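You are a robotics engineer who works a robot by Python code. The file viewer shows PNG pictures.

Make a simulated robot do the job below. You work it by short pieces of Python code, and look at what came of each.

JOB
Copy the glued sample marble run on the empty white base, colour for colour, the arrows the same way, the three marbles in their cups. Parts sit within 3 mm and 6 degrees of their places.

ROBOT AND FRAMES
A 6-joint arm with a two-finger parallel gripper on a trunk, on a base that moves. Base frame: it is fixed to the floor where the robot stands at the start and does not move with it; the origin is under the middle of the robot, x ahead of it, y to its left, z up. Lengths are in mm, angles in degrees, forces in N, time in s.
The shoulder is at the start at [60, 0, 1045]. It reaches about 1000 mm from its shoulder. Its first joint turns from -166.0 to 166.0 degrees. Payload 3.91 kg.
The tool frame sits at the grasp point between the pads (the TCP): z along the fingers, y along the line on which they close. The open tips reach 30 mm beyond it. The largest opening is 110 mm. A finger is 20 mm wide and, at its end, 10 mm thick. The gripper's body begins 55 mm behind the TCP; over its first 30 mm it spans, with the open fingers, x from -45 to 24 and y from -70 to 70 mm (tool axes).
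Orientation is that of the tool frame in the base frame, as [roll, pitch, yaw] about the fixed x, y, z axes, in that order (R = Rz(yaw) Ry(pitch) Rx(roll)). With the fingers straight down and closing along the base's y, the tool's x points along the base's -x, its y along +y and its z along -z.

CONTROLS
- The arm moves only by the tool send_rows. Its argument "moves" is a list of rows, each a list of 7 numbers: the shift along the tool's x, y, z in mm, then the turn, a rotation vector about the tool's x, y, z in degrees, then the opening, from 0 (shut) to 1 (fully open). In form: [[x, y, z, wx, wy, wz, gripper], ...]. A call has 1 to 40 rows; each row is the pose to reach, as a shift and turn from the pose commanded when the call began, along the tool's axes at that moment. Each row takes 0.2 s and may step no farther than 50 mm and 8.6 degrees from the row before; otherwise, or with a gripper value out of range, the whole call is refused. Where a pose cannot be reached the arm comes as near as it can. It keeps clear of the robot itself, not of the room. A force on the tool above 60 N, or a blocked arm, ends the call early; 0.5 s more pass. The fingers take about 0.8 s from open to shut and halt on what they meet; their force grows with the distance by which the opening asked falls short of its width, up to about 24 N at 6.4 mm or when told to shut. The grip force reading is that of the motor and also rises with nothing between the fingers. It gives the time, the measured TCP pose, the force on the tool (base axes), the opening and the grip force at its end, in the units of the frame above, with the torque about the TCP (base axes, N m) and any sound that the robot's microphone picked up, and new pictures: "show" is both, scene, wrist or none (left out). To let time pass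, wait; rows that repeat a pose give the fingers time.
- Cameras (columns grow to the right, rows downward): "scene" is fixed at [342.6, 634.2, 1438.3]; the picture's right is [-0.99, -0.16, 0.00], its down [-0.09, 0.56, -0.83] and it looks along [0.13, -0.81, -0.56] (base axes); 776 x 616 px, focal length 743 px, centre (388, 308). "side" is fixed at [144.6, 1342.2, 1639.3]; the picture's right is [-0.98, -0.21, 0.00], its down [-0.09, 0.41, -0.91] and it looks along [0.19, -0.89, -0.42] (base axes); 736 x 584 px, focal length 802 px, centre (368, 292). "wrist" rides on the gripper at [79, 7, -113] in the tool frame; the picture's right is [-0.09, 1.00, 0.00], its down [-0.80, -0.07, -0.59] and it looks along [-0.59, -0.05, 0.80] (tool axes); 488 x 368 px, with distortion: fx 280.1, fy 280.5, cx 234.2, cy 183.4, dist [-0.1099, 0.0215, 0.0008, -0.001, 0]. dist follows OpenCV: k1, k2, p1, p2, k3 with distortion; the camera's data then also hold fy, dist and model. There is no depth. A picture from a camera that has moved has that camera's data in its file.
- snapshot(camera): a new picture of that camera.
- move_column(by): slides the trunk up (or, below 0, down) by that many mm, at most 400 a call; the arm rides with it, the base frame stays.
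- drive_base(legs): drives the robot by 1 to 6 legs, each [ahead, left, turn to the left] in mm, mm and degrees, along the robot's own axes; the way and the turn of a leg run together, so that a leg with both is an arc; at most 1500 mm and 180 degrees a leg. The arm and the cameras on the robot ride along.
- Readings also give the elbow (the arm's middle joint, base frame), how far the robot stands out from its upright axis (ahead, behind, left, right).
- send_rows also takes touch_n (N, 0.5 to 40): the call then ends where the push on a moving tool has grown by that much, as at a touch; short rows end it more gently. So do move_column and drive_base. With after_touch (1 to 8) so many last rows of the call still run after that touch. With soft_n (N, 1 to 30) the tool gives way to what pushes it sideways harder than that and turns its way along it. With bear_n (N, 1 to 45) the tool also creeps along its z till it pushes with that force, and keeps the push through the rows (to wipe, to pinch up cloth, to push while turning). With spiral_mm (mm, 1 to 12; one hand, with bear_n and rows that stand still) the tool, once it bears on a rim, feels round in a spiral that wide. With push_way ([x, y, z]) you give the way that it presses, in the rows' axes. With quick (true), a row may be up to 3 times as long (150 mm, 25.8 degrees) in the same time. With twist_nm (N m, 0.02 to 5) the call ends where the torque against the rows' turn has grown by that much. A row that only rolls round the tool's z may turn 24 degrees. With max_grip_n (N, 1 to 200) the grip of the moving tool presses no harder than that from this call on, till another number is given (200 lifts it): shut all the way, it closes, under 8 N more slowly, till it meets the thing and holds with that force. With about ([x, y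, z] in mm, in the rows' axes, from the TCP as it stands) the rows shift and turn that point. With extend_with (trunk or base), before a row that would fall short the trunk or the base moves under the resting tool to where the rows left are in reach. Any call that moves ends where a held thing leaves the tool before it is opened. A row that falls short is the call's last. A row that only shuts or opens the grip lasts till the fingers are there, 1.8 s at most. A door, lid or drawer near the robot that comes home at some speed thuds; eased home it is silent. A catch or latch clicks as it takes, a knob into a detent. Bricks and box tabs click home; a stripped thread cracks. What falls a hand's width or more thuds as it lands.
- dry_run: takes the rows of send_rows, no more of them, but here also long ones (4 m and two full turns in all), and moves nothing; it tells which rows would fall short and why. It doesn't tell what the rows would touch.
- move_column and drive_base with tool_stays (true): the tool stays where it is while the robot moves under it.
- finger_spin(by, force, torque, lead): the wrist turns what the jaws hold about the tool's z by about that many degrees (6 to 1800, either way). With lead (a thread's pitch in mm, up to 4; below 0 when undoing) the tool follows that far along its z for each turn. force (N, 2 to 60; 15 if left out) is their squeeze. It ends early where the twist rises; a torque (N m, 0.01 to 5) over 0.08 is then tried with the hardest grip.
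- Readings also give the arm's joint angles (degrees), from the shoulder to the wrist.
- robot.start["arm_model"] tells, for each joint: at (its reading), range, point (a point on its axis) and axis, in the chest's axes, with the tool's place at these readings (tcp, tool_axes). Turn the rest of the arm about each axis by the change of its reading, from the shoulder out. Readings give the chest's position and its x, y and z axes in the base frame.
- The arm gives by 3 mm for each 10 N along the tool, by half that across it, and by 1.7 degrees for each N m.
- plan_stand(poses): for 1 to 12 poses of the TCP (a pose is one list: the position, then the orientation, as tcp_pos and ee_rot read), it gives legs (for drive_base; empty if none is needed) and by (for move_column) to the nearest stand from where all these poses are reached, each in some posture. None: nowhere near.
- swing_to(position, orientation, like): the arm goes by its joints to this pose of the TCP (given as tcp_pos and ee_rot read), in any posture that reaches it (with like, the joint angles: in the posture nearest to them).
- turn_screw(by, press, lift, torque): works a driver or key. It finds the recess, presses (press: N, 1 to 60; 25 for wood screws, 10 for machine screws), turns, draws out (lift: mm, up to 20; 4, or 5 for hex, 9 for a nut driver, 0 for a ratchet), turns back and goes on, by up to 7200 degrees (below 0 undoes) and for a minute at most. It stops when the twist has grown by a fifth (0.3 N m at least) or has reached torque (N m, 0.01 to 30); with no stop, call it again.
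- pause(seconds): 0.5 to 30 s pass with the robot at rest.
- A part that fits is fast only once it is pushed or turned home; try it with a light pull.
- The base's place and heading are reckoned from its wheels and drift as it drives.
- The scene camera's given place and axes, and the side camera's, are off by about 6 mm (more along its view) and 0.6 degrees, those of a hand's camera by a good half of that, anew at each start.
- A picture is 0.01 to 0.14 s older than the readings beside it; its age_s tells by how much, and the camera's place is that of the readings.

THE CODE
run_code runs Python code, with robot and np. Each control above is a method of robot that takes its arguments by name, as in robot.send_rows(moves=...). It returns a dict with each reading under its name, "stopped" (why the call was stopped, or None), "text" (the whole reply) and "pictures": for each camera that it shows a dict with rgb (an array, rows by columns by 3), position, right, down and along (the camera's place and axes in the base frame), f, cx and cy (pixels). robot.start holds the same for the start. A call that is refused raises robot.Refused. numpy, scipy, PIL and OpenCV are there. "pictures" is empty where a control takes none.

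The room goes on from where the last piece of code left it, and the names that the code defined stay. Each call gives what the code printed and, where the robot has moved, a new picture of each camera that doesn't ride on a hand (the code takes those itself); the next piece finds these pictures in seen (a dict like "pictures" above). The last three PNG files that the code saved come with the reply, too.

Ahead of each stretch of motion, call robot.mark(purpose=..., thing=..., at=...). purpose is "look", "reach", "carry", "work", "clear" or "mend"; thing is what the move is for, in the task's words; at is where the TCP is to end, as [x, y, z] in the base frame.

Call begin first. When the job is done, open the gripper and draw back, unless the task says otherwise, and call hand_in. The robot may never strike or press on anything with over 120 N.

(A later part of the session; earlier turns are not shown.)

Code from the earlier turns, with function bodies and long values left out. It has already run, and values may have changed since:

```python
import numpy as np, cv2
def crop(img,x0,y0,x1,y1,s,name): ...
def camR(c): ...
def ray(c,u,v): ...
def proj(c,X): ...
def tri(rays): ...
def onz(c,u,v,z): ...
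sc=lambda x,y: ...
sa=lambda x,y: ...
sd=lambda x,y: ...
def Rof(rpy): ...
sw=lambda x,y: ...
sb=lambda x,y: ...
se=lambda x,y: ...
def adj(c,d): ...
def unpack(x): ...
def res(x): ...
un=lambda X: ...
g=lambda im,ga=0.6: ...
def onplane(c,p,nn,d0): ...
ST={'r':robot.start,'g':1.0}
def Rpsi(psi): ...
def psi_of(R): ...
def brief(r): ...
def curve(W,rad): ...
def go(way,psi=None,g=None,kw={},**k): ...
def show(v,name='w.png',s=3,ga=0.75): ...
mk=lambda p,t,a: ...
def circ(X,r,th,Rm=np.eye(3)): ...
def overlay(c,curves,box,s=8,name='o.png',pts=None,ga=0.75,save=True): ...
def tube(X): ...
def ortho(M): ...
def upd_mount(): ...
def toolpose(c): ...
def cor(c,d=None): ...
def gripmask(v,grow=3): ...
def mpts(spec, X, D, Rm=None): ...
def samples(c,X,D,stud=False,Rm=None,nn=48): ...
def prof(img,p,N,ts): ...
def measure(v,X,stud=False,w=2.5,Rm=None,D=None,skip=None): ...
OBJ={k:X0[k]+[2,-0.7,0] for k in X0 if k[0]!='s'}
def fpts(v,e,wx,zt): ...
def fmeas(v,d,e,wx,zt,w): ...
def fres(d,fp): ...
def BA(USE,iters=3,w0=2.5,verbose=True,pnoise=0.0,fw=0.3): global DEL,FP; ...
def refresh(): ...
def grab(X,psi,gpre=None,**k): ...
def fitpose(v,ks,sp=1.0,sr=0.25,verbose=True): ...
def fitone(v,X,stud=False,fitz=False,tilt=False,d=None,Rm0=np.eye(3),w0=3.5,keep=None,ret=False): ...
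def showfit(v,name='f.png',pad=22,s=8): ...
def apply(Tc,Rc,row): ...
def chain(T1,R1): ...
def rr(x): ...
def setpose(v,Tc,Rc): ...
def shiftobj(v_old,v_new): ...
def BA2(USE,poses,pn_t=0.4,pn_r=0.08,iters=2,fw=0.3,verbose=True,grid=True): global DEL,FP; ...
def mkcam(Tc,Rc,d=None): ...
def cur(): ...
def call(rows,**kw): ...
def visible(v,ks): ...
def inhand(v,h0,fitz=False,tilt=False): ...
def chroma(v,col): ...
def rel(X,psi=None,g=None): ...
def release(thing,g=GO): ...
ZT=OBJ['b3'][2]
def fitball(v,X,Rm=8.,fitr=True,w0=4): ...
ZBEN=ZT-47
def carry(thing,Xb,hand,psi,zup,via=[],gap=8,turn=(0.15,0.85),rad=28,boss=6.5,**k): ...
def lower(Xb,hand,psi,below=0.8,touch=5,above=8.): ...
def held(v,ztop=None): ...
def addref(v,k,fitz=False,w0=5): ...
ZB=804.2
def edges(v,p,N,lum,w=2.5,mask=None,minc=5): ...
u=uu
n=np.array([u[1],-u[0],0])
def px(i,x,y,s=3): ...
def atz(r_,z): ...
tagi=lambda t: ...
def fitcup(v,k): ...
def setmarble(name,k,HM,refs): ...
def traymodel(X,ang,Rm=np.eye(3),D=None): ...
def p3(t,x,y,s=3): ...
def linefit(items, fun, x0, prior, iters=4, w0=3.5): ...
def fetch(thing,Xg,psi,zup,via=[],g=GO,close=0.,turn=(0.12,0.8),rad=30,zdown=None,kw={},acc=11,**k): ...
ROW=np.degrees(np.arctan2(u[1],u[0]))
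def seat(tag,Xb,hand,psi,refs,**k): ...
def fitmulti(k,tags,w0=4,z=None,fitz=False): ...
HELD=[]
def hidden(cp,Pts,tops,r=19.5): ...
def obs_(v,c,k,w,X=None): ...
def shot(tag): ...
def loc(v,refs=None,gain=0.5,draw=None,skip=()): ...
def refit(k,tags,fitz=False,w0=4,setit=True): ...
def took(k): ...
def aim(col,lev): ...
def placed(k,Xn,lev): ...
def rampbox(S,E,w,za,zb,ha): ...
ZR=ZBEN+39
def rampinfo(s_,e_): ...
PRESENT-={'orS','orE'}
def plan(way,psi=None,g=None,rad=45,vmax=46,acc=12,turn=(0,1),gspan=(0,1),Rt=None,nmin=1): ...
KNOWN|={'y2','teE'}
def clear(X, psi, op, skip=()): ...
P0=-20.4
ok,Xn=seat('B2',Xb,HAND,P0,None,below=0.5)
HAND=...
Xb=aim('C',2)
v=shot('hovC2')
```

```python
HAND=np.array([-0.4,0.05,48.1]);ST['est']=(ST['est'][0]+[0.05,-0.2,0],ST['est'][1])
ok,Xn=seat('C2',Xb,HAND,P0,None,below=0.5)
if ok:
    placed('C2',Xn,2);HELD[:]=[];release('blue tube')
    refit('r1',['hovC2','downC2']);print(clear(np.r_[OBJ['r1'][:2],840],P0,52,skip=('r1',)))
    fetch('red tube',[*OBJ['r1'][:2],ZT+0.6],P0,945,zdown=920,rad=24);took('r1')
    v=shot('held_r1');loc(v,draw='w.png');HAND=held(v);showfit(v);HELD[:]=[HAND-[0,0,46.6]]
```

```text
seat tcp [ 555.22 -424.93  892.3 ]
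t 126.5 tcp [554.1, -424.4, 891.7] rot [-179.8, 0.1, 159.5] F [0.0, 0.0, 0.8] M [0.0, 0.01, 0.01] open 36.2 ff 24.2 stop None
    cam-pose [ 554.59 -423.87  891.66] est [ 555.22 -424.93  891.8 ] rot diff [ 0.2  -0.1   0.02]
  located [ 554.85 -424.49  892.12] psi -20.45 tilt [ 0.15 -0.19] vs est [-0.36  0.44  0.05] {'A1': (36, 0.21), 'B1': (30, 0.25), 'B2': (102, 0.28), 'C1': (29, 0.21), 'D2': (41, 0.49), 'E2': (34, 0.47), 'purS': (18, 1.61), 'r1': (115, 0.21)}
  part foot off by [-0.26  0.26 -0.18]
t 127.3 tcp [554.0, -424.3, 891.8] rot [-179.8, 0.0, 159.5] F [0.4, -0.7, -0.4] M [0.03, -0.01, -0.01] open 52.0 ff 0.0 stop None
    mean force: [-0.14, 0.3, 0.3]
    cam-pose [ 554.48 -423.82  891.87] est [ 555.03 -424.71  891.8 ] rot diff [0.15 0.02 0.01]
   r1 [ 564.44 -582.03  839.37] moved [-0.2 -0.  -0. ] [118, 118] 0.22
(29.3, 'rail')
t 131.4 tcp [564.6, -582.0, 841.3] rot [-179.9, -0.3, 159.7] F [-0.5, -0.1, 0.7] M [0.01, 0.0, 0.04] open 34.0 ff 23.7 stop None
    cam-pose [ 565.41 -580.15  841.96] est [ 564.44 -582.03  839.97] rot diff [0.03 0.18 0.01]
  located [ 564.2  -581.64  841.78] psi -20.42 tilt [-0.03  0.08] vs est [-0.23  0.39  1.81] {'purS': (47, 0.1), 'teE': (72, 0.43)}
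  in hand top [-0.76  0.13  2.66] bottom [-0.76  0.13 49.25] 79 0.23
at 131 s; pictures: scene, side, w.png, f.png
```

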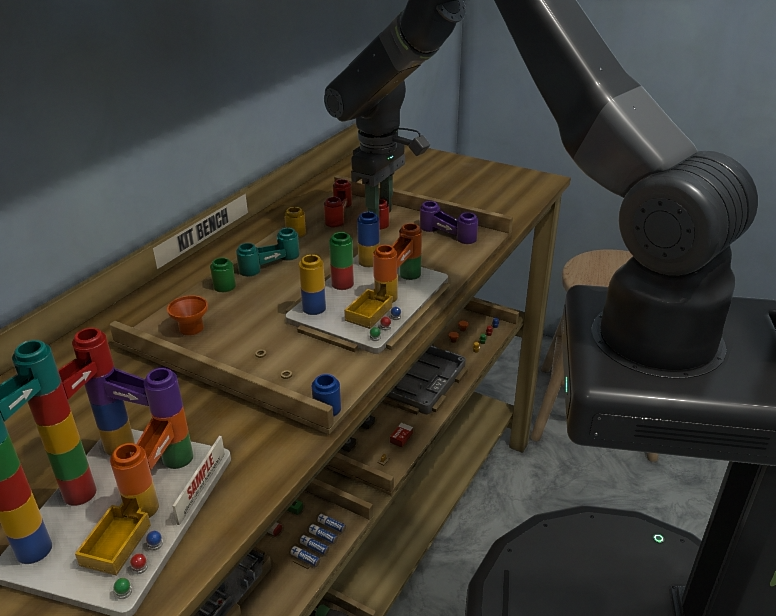

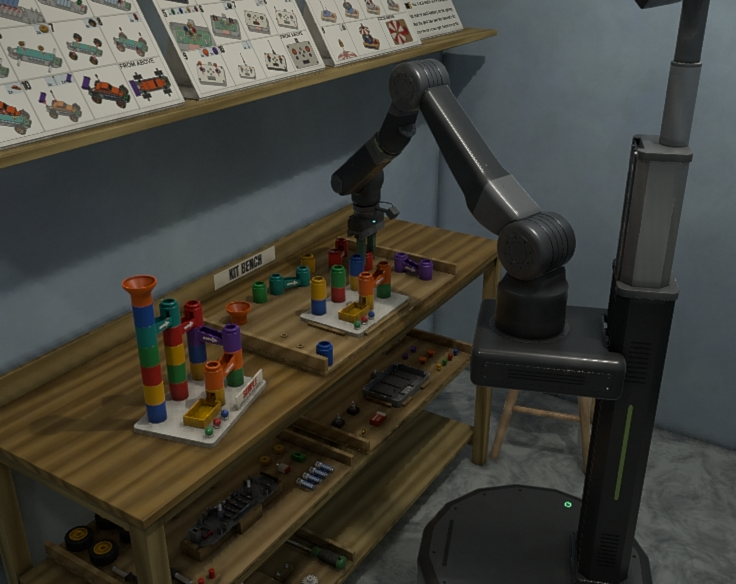

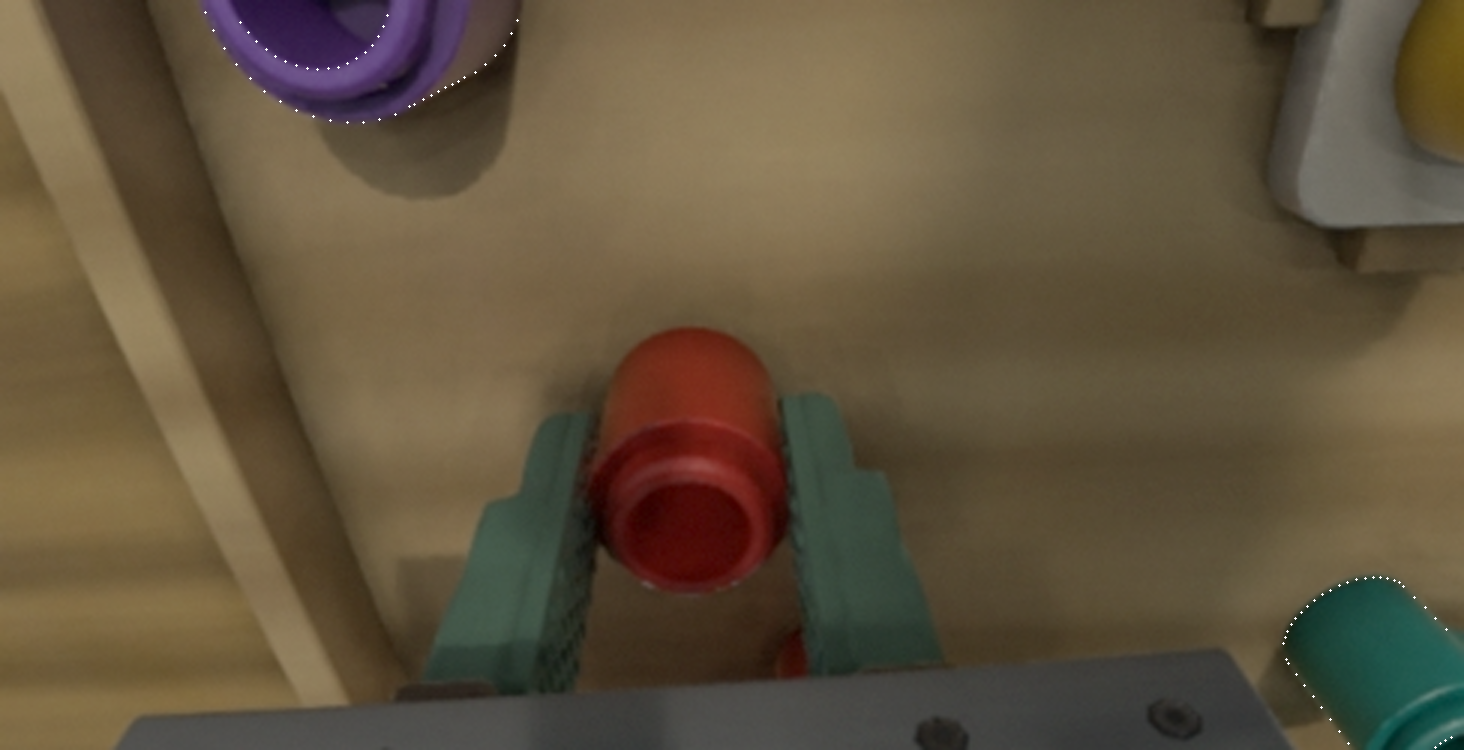

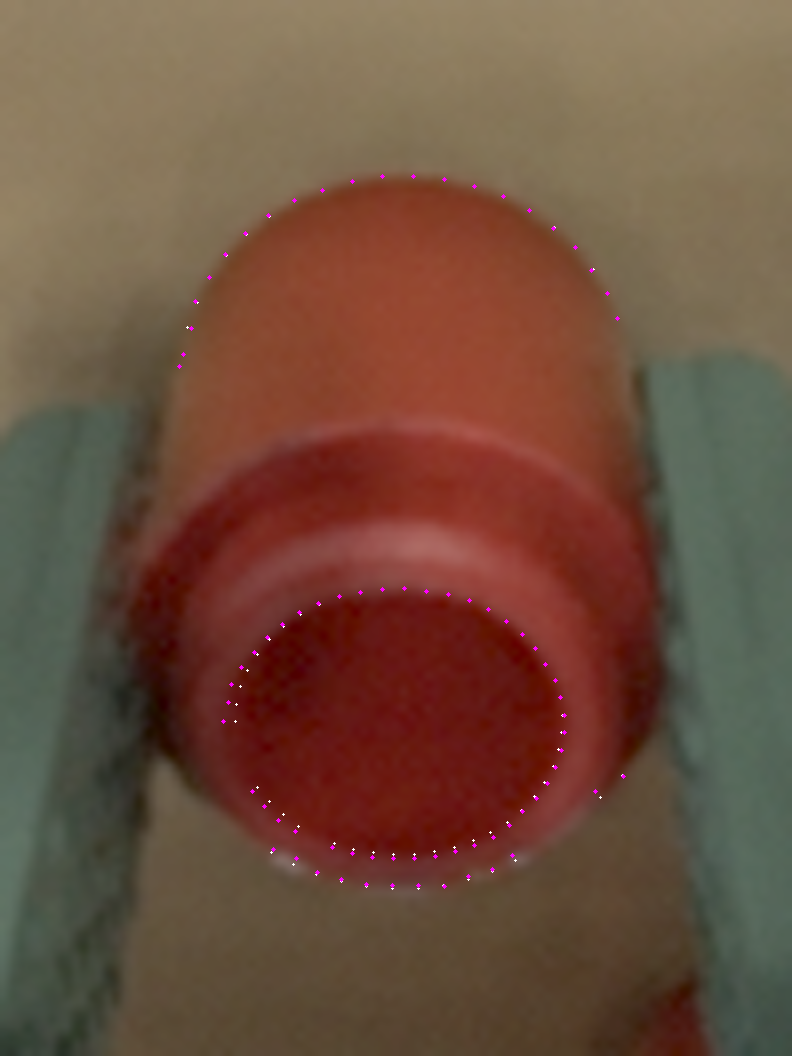

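```python
refit('A2',['hovB2','downB2']);Xb=aim('A',3);print(Xb)
carry('red tube',Xb,HAND,P0,972,gap=5,acc=10,rad=26)
v=shot('hovA3');loc(v,draw='w.png');refit('A2',['hovA3'],setit=False);refit('C2',['hovA3']);inhand(v,HELD[0])
```

```text
A2 [ 611.54 -275.37  890.7 ] moved [-0.2  0.2  0. ] [114, 115] 0.22
[ 611.69471156 -275.13293649  884.2       ]
t 134.8 tcp [610.1, -273.6, 944.8] rot [-179.9, -0.2, 159.6] F [-0.3, -0.5, -0.5] M [-0.03, -0.01, -0.01] open 34.0 ff 24.3 stop None
    cam-pose [ 610.57 -273.3   944.85] est [ 610.94 -274.99  944.95] rot diff [0.1  0.19 0.11]
  located [ 610.48 -274.05  945.66] psi -20.46 tilt [0.09 0.13] vs est [-0.45  0.94  0.71] {'A1': (22, 0.42), 'A2': (36, 0.34), 'B1': (26, 0.31), 'B2': (102, 0.19), 'C1': (37, 0.26), 'C2': (88, 0.55), 'D1': (12, 1.08), 'E1': (12, 0.35), 'E2': (59, 0.34), 'g1': (25, 0.09), 'teE': (22, 0.25), 'teS': (14, 0.2), 'y2': (20, 0.39)}
   A2 [ 611.22 -275.46  890.7 ] moved [-0.3 -0.1 -0. ] [34] 0.08
   C2 [ 555.03 -425.36  890.7 ] moved [-0.3 -0.6 -0. ] [87] 0.23
  in hand top [-0.69  0.02  2.65] bottom [-6.900e-01  2.000e-02  4.925e+01] 65 0.25
at 135 s; pictures: scene, side, w.png
```

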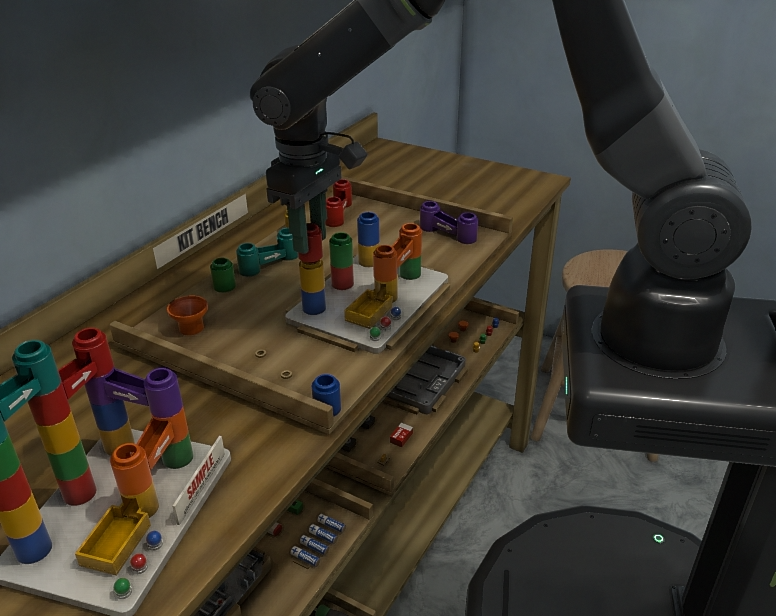

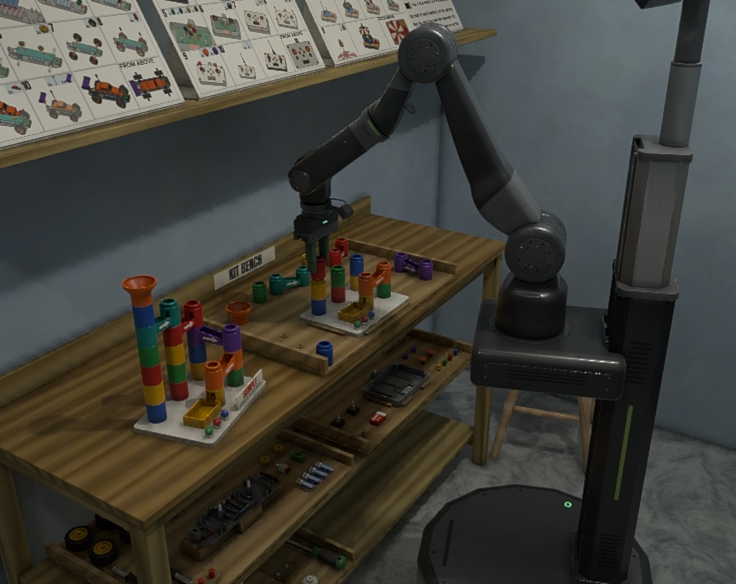

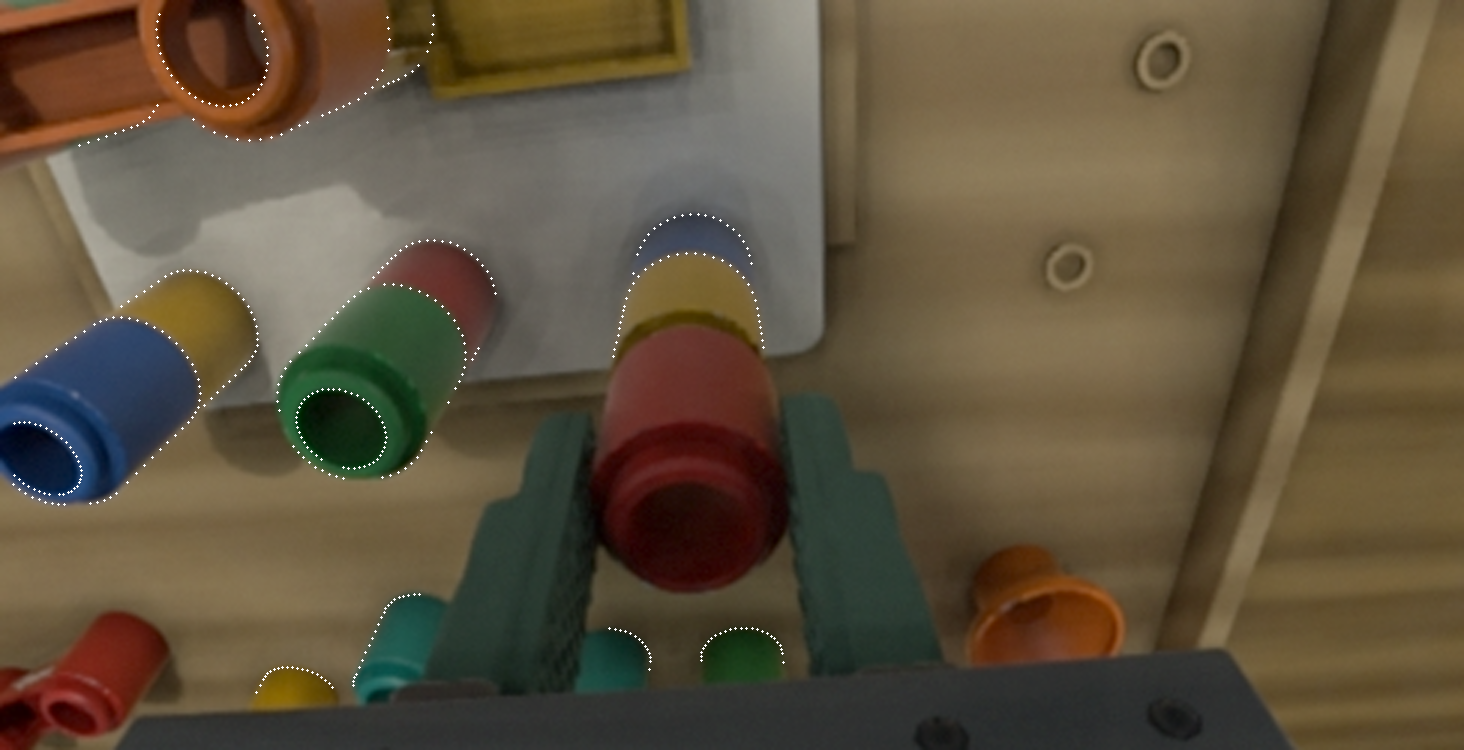

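```python
HAND=np.array([-0.7,0.05,49.1])
ok,Xn=seat('A3',Xb,HAND,P0,None,below=0.5)
if ok:
    placed('A3',Xn,3);HELD[:]=[];release('red tube')
    print(clear(np.r_[OBJ['y2'][:2],840],P0,52,skip=('y2',)))
    fetch('yellow tube',[710.3,-526.0,ZT+0.4],P0,988,zdown=920,rad=24);took('y2')
    v=shot('held_y2');loc(v,draw='w.png');HAND=held(v);showfit(v);HELD[:]=[HAND-[0,0,46.6]]
```

```text
seat tcp [ 611.02 -274.94  933.3 ]
t 136.7 tcp [609.5, -273.6, 933.4] rot [-180.0, -0.2, 159.5] F [0.7, -0.3, 3.1] M [0.01, -0.02, 0.01] open 34.0 ff 23.9 stop None
    cam-pose [ 610.15 -274.62  933.71] est [ 611.02 -274.94  932.8 ] rot diff [0.09 0.22 0.08]
  located [ 610.2  -274.21  933.29] psi -20.45 tilt [0.06 0.14] vs est [-0.82  0.73 -0.53] {'A1': (23, 0.49), 'A2': (31, 0.28), 'B1': (30, 0.33), 'B2': (108, 0.24), 'C1': (35, 0.14), 'C2': (68, 0.27), 'D1': (10, 0.91), 'E1': (11, 0.28), 'E2': (63, 0.24), 'g1': (17, 0.08), 'teE': (17, 0.3), 'teS': (10, 0.21), 'y2': (9, 0.54)}
  part foot off by [-0.95  0.72 -0.01]
t 137.9 tcp [609.4, -274.3, 932.3] rot [179.8, 0.2, 159.7] F [0.4, -0.4, 0.7] M [-0.04, -0.02, -0.02] open 52.4 ff 0.1 stop None
    mean force: [-0.01, 0.19, 1.34]
    cam-pose [ 610.19 -274.81  933.11] est [ 610.61 -274.57  932.8 ] rot diff [-0.22 -0.21  0.02]
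(19.6, 'redS')
t 142.4 tcp [710.8, -524.7, 838.6] rot [179.6, 0.1, 159.6] F [-0.7, -0.1, -0.3] M [-0.02, -0.02, -0.01] open 33.8 ff 23.4 stop None
    cam-pose [ 712.92 -524.13  838.52] est [ 710.3  -526.    839.77] rot diff [-0.35 -0.04  0.11]
  located [ 712.42 -524.93  838.89] psi -20.49 tilt [-0.21 -0.04] vs est [ 2.12  1.07 -0.88] {'teE': (102, 0.23), 'teS': (20, 1.6)}
  in hand top [ 0.58 -0.04 -0.23] bottom [ 5.800e-01 -4.000e-02  4.636e+01] 73 0.29
at 142 s; pictures: scene, side, w.png, f.png
```

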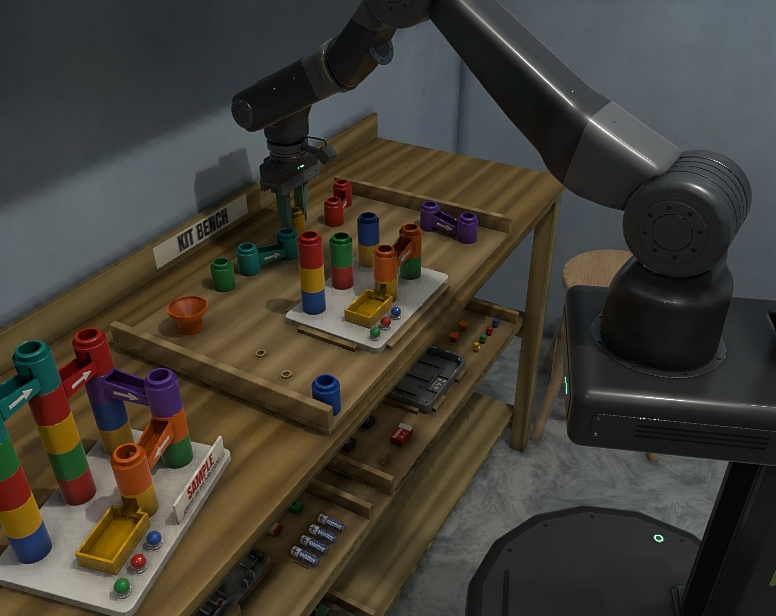

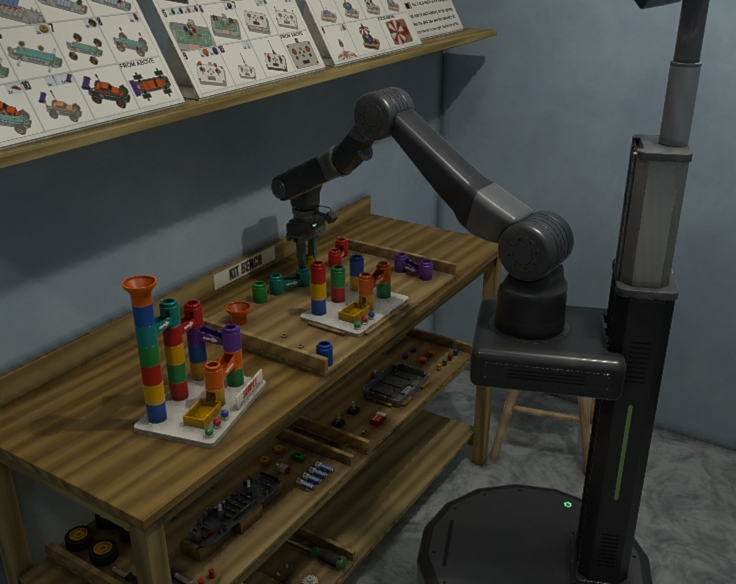

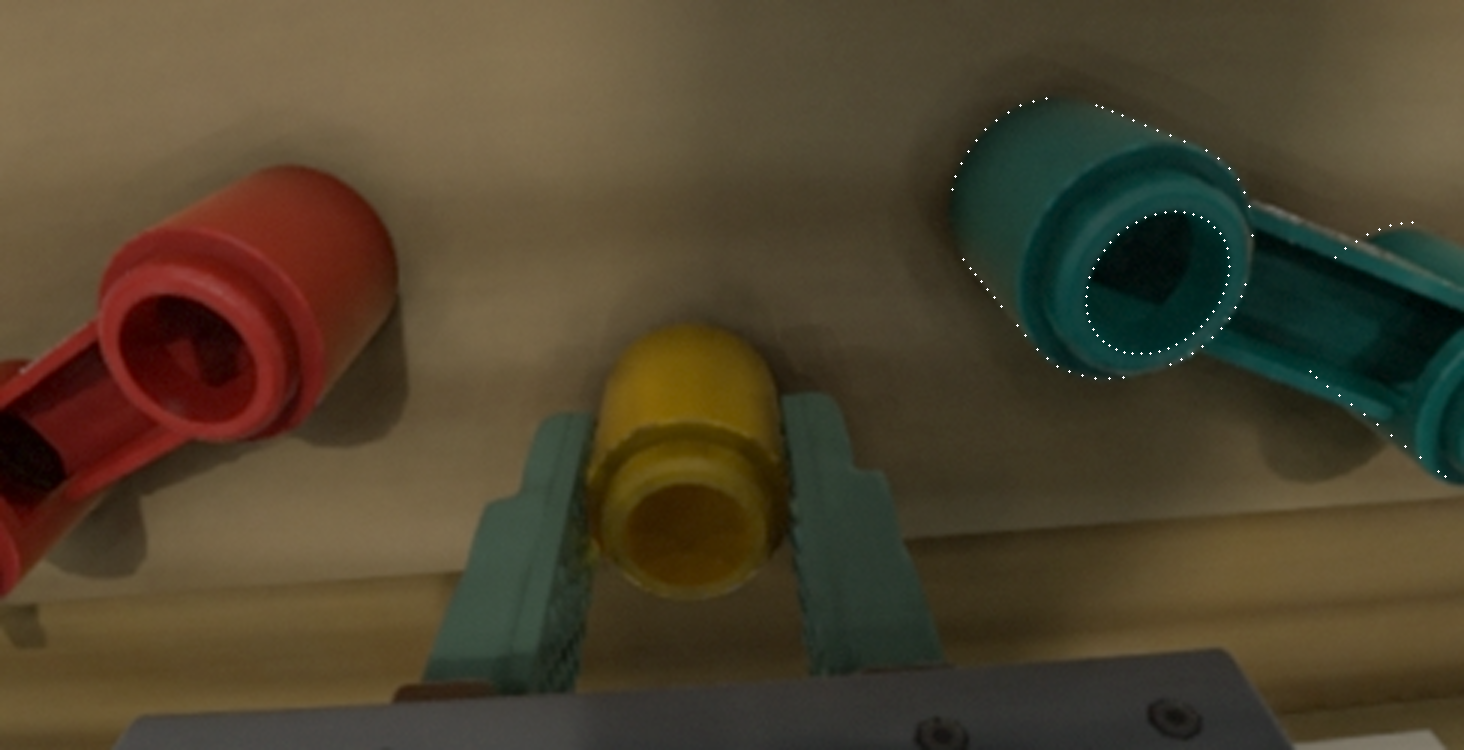

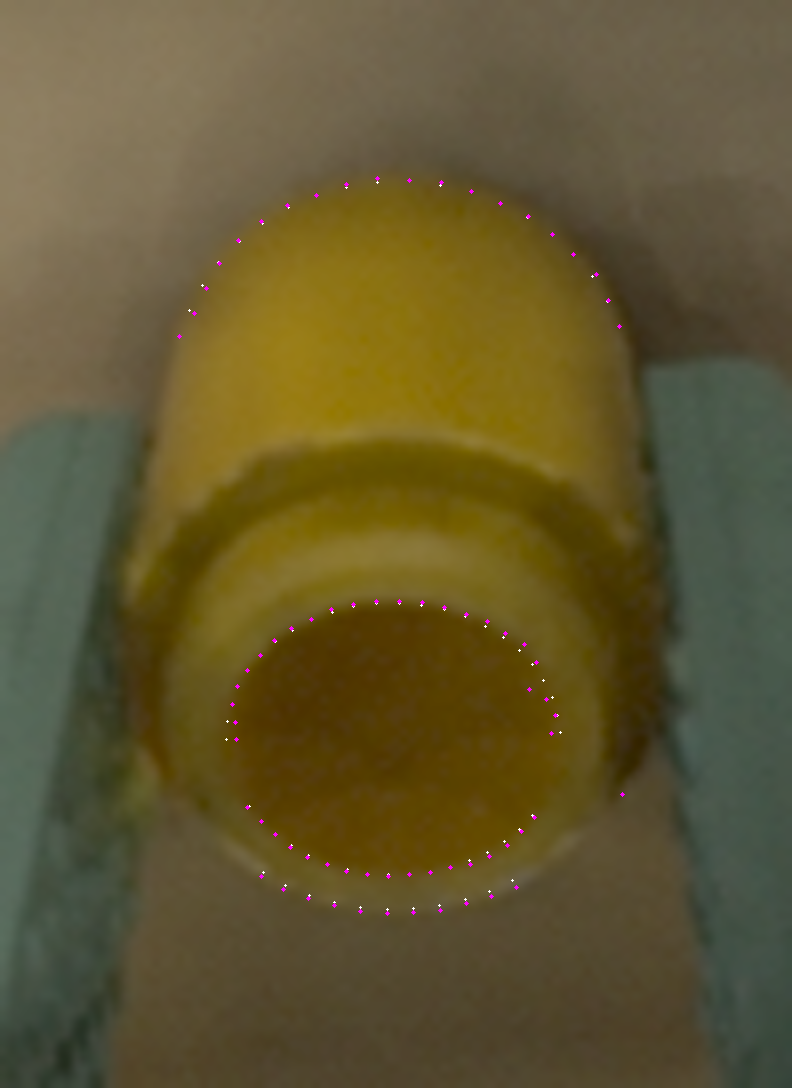

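```python
refit('redS',['held_y2','hovA3']);refit('redE',['held_y2','hovA3'],w0=5);KNOWN-={'teS','teE'}
Xb=aim('B',3);print(Xb)
carry('yellow tube',Xb,HAND,P0,968,gap=5,acc=10,rad=26)
v=shot('hovB3');loc(v,draw='w.png',skip=('A3',));refit('B2',['hovB3'],setit=False);refit('A3',['hovB3'],fitz=1);inhand(v,HELD[0])
```

```text
redS [ 650.92 -576.87  839.37] moved [ 0.3  0.  -0. ] [113, 109] 0.22
   redE [ 651.71 -657.89  839.37] moved [ 1.5 -4.3 -0. ] [14, 13] 0.4
[ 583.85209613 -350.05908344  884.2       ]
t 145.4 tcp [582.9, -349.8, 942.2] rot [179.6, 0.1, 159.6] F [-0.3, 0.6, -1.5] M [-0.03, 0.01, 0.03] open 33.9 ff 23.9 stop None
    cam-pose [ 583.92 -349.58  941.59] est [ 584.41 -350.23  942.06] rot diff [-0.3   0.13  0.03]
  located [ 584.24 -350.83  942.18] psi -20.55 tilt [-0.2  -0.02] vs est [-0.17 -0.61  0.12] {'A1': (28, 0.29), 'A2': (35, 0.28), 'B1': (26, 0.22), 'B2': (27, 0.45), 'C1': (33, 0.13), 'C2': (108, 0.15), 'D1': (8, 1.28), 'D2': (51, 0.28), 'E2': (24, 0.21)}
   B2 [ 584.07 -350.12  890.7 ] moved [ 0.3  0.1 -0. ] [29] 0.26
   A3 [ 611.07 -274.52  931.07] moved [ 0.3 -0.1  0.4] [114] 0.24
  in hand top [ 0.74  0.13 -0.24] bottom [ 0.74  0.13 46.36] 74 0.46
at 145 s; pictures: scene, side, w.png
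```

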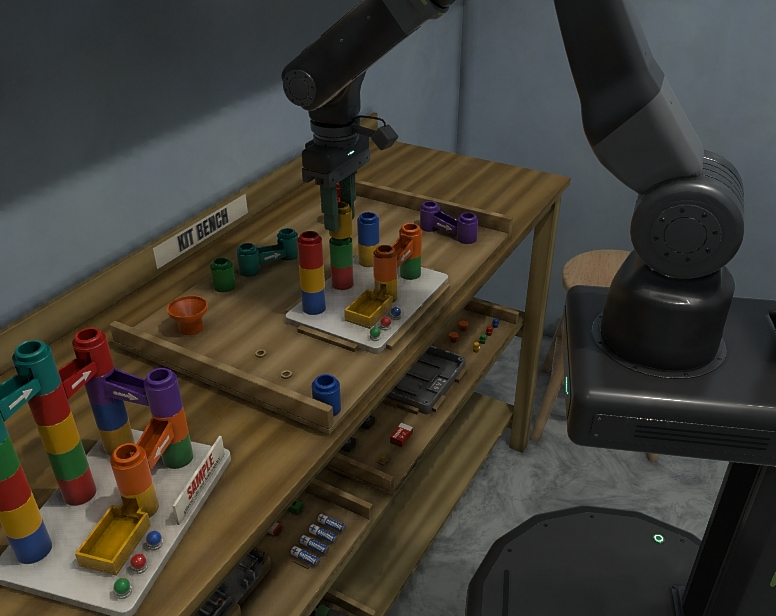

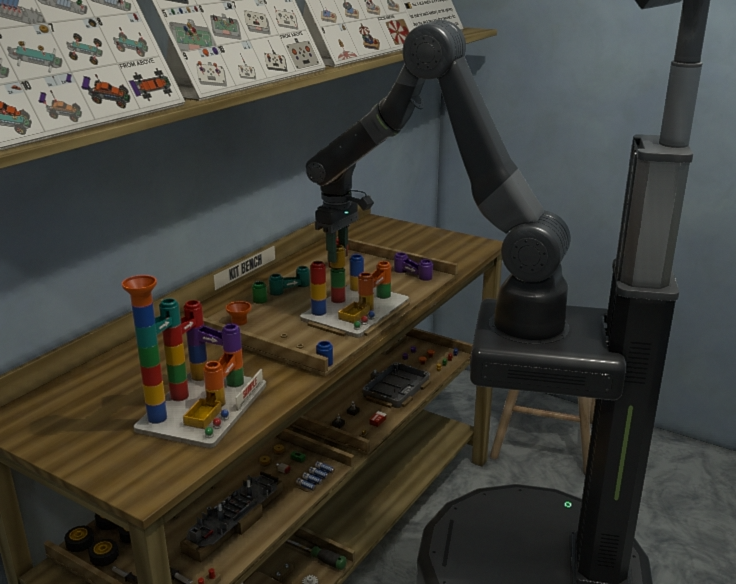

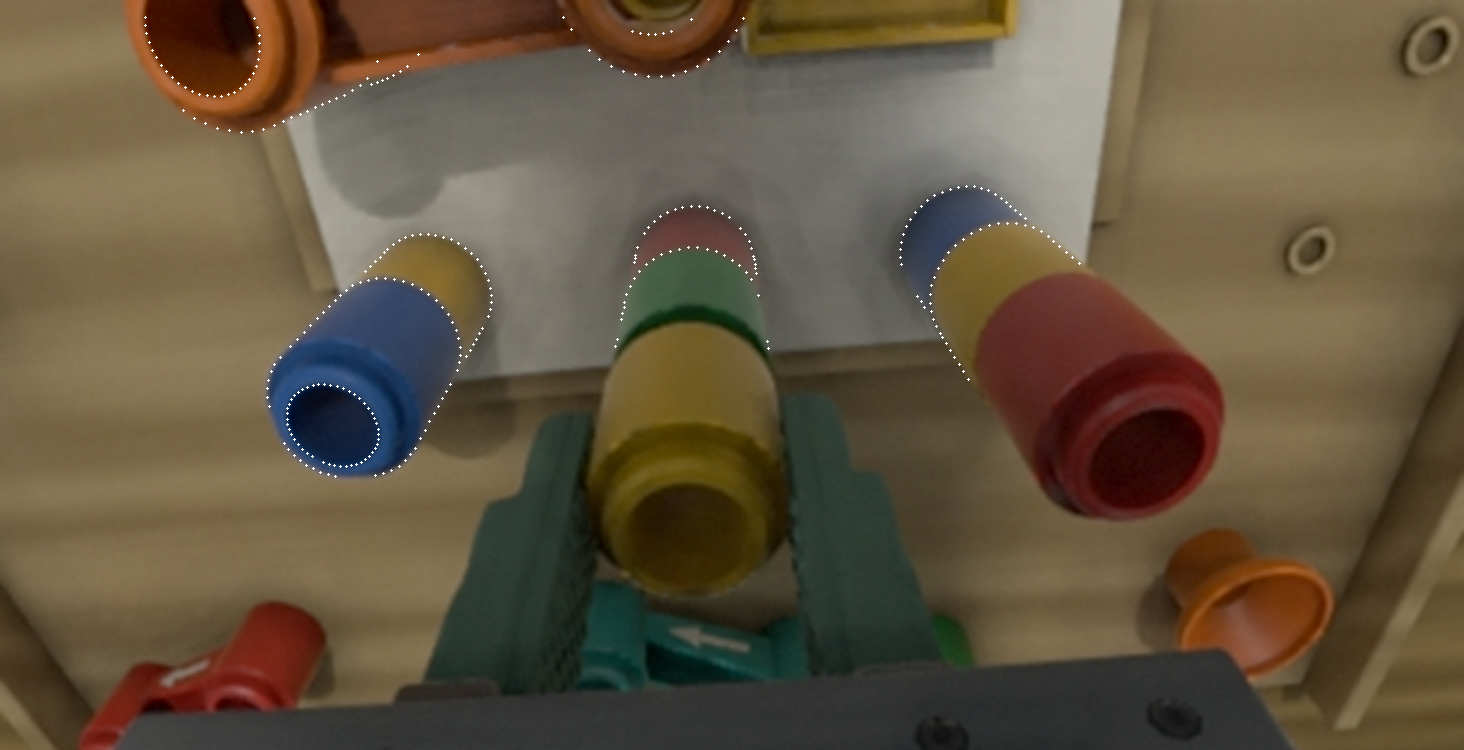

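```python
HAND=np.array([0.65,0.05,46.4])
ok,Xn=seat('B3',Xb,HAND,P0,None,below=0.5)
if ok: placed('B3',Xn,3);HELD[:]=[];release('yellow tube')
for t_,x,y in[('held_r1',160,30),('held_r1',385,620),('held_tray',1250,680),('held_tray',1455,290),('held_y1',5,450),('held_y1',110,600)]:
    X=atz(p3(t_,x,y),ZBEN);print(t_,'foot',round(X@u,1),round(X@n,1))
for t_,x,y in[('held_r1',45,20),('held_r1',345,695),('held_tray',1300,690),('held_tray',1460,440)]:
    X=atz(p3(t_,x,y),822);print(t_,'top',round(X@u,1),round(X@n,1))
mid,ang,L=rampinfo('purS','purE');print(mid,ang,L,mid@u)
for op in(36,42): print(clear(np.r_[mid[:2],ZR],ang-180,op,skip=('purS','purE')))
```

```text
seat tcp [ 584.44 -350.33  930.6 ]
t 146.7 tcp [584.1, -350.3, 930.1] rot [-179.9, -0.1, 160.0] F [0.8, -0.1, 1.1] M [0.03, -0.03, 0.04] open 33.9 ff 24.0 stop None
    cam-pose [ 583.51 -350.22  929.24] est [ 584.44 -350.33  930.1 ] rot diff [ 0.02 -0.03 -0.34]
  located [ 583.99 -349.98  930.32] psi -20.11 tilt [ 0.09 -0.11] vs est [-0.45  0.35 -0.15] {'A1': (29, 0.2), 'A2': (34, 0.21), 'A3': (113, 0.27), 'B1': (28, 0.21), 'B2': (27, 0.34), 'C1': (33, 0.11), 'C2': (108, 0.19), 'D1': (9, 1.12), 'D2': (53, 0.22), 'E2': (25, 0.25)}
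  part foot off by [-0.39  0.25 -0.28]
t 147.3 tcp [583.0, -349.5, 928.8] rot [-180.0, -0.1, 159.8] F [-0.2, 0.1, 0.2] M [-0.02, 0.02, -0.02] open 51.9 ff 0.1 stop None
    mean force: [0.27, 0.09, 0.7]
    cam-pose [ 584.75 -350.66  928.26] est [ 584.22 -350.16  930.1 ] rot diff [-0.06  0.2  -0.21]
held_r1 foot -433.2 649.8
held_r1 foot -433.1 785.7
held_tray foot -434.7 545.4
held_tray foot -435.3 658.8
held_y1 foot -432.6 538.6
held_y1 foot -429.4 584.1
held_r1 top -432.6 646.1
held_r1 top -432.7 782.7
held_tray top -419.9 572.1
held_tray top -423.1 639.3
[ 436.35805533 -568.63905234  839.36874731] 152.4924043055885 80.33619611437396 -380.52132514381253
(3.6, 'rail')
(0.7, 'rail')
at 147 s; pictures: scene, side
```

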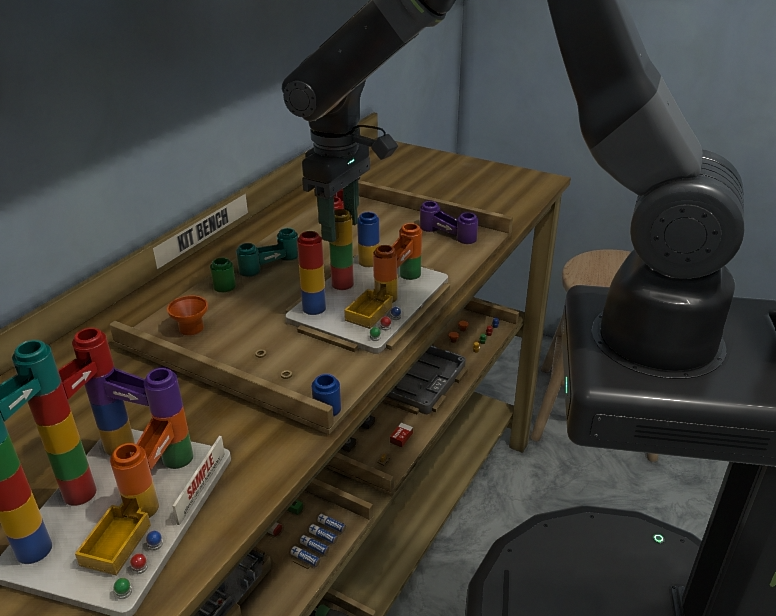

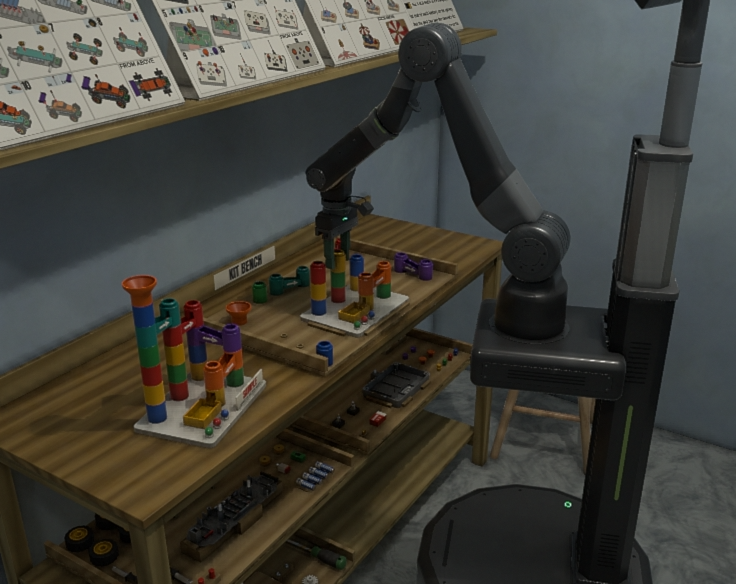

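```python
fetch('purple ramp',[*mid[:2],ZR],ang-180,994,g=40/110,zdown=915,rad=25)
PRESENT-={'purS','purE'};HELD[:]=[[40,0,-8],[-40,0,-8]]
v=shot('held_pu');loc(v,draw='w.png')
Tt,Rt=v['fit'];top,bot=inhand(v,[40,0,Tt[2]-ZT+0.2]);inhand(v,top,fitz=2);showfit(v)
```

```text
t 150.8 tcp [436.6, -568.9, 831.1] rot [179.9, 0.1, 152.6] F [-0.3, 0.4, -0.5] M [-0.03, -0.01, -0.03] open 23.9 ff 23.8 stop None
    cam-pose [ 436.85 -569.01  830.67] est [ 436.36 -568.64  831.37] rot diff [ 0.04 -0.12  0.02]
  located [ 436.6  -568.85  831.05] psi -27.52 tilt [ 0.02 -0.07] vs est [ 0.25 -0.21 -0.32] no refs
  in hand top [39.31  0.3  -8.12] bottom [39.31  0.3  38.47] 101 0.29
  in hand top [39.56  0.34 -9.01] bottom [39.56  0.34 37.58] 101 0.19
at 151 s; pictures: scene, side, w.png, f.png
```

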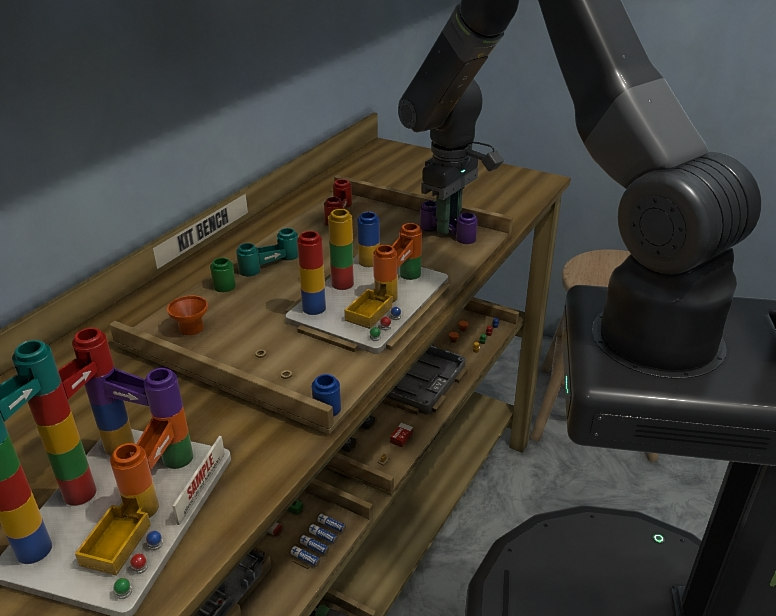

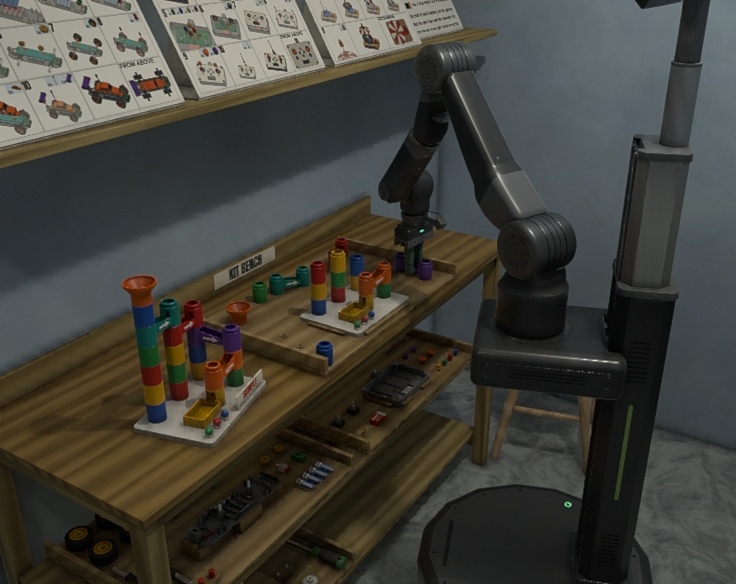

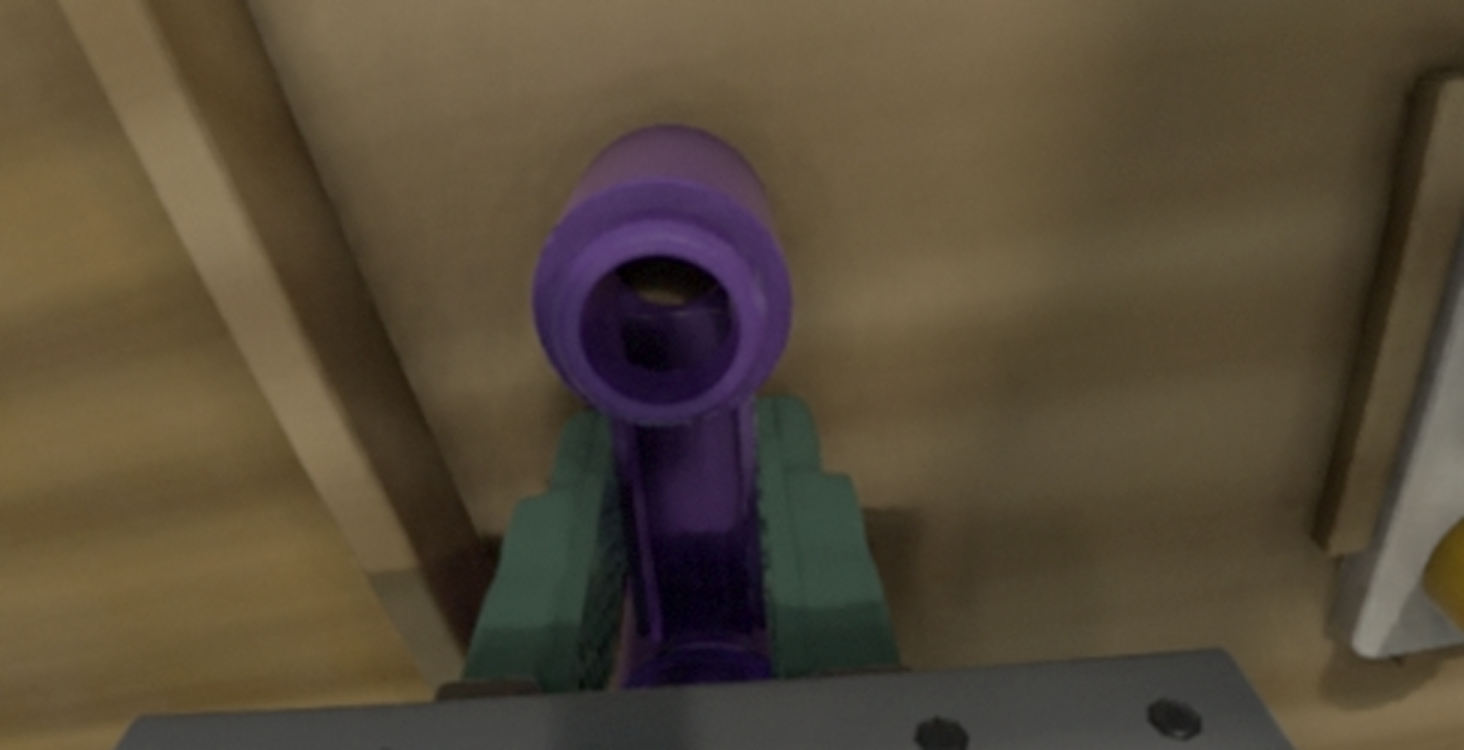

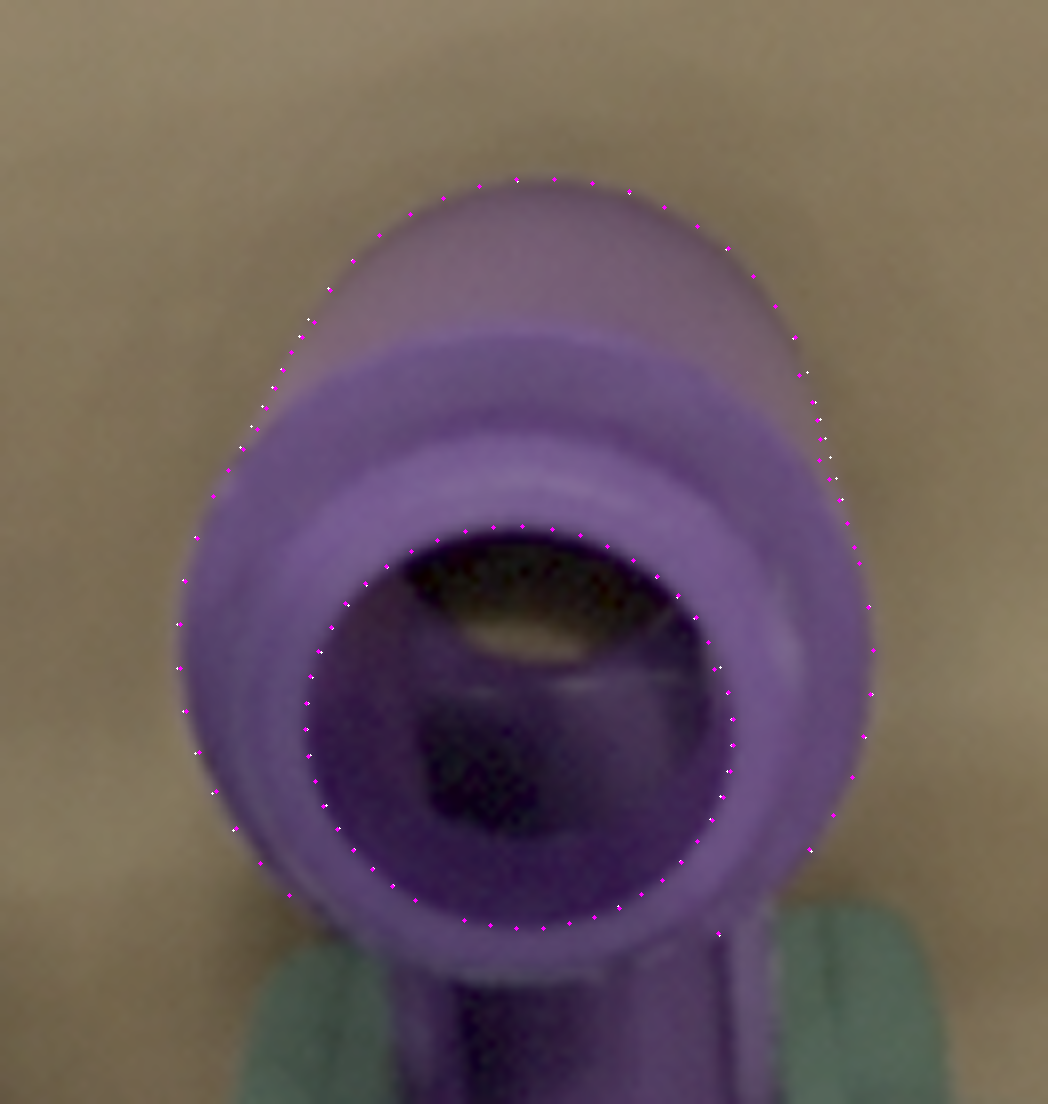

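```python
HAND=np.array([-0.5,0.05,37.95]);HELD[:]=[HAND+[40,0.25,-46.6],HAND+[-40,-0.25,-46.6]]
for k in['C2','D2','E2']: refit(k,['hovB3','downB3','hovA3','downA3','hovC2','downC2'] if k!='C2' else ['hovB3','downB3','hovA3','downA3'])
Xb=np.r_[(OBJ['C2'][:2]+OBJ['D2'][:2]+OBJ['C'][:2]+OBJ['D'][:2])/4,ZB+80]
d_=OBJ['C2']-OBJ['D2'];PP=(np.degrees(np.arctan2(d_[1],d_[0]))*0.6+(ROW-90)*0.4)+0.35;print(Xb,PP,np.linalg.norm(d_))
carry('purple ramp',Xb,HAND,PP,958,gap=5,acc=9,vmax=42,rad=24)
v=shot('hov_pu');loc(v,draw='w.png',skip=('B3',));refit('D2',['hov_pu'],setit=False);refit('B3',['hov_pu'],fitz=1);inhand(v,HELD[0],fitz=1)
```

```text
C2 [ 554.99 -425.25  890.7 ] moved [-0.   0.1  0. ] [108, 109, 87, 68] 0.17
   D2 [ 481.76 -396.32  890.7 ] moved [ 0.  -0.2  0. ] [51, 53, 38, 42] 0.19
   E2 [ 509.56 -321.35  890.71] moved [0.1 0.2 0. ] [24, 27, 59, 62, 26, 35] 0.22
[ 518.44269612 -410.8421444   884.2       ] -20.756382638200243 78.7328449003926
t 153.9 tcp [518.2, -409.4, 932.7] rot [180.0, 0.1, 159.3] F [-0.6, 0.3, -0.1] M [0.01, -0.01, 0.01] open 23.9 ff 24.0 stop None
    cam-pose [ 517.71 -409.38  932.31] est [ 517.96 -410.71  933.65] rot diff [ 0.03 -0.08 -0.06]
  located [ 518.3 -410.1  932.7] psi -20.71 tilt [-0.05 -0.1 ] vs est [ 0.34  0.61 -0.95] {'A1': (36, 0.11), 'A2': (38, 0.5), 'A3': (54, 0.21), 'B1': (32, 0.48), 'B2': (33, 0.5), 'D1': (13, 0.47), 'D2': (19, 0.26), 'E1': (19, 0.57), 'E2': (93, 0.34)}
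   D2 [ 481.39 -396.73  890.7 ] moved [-0.4 -0.4  0. ] [21] 0.28
   B3 [ 581.35 -350.37  932.65] moved [-2.1 -0.6  2. ] [52] 0.16
  in hand top [39.57  0.45 -9.16] bottom [39.57  0.45 37.43] 99 0.29
at 154 s; pictures: scene, side, w.png
```

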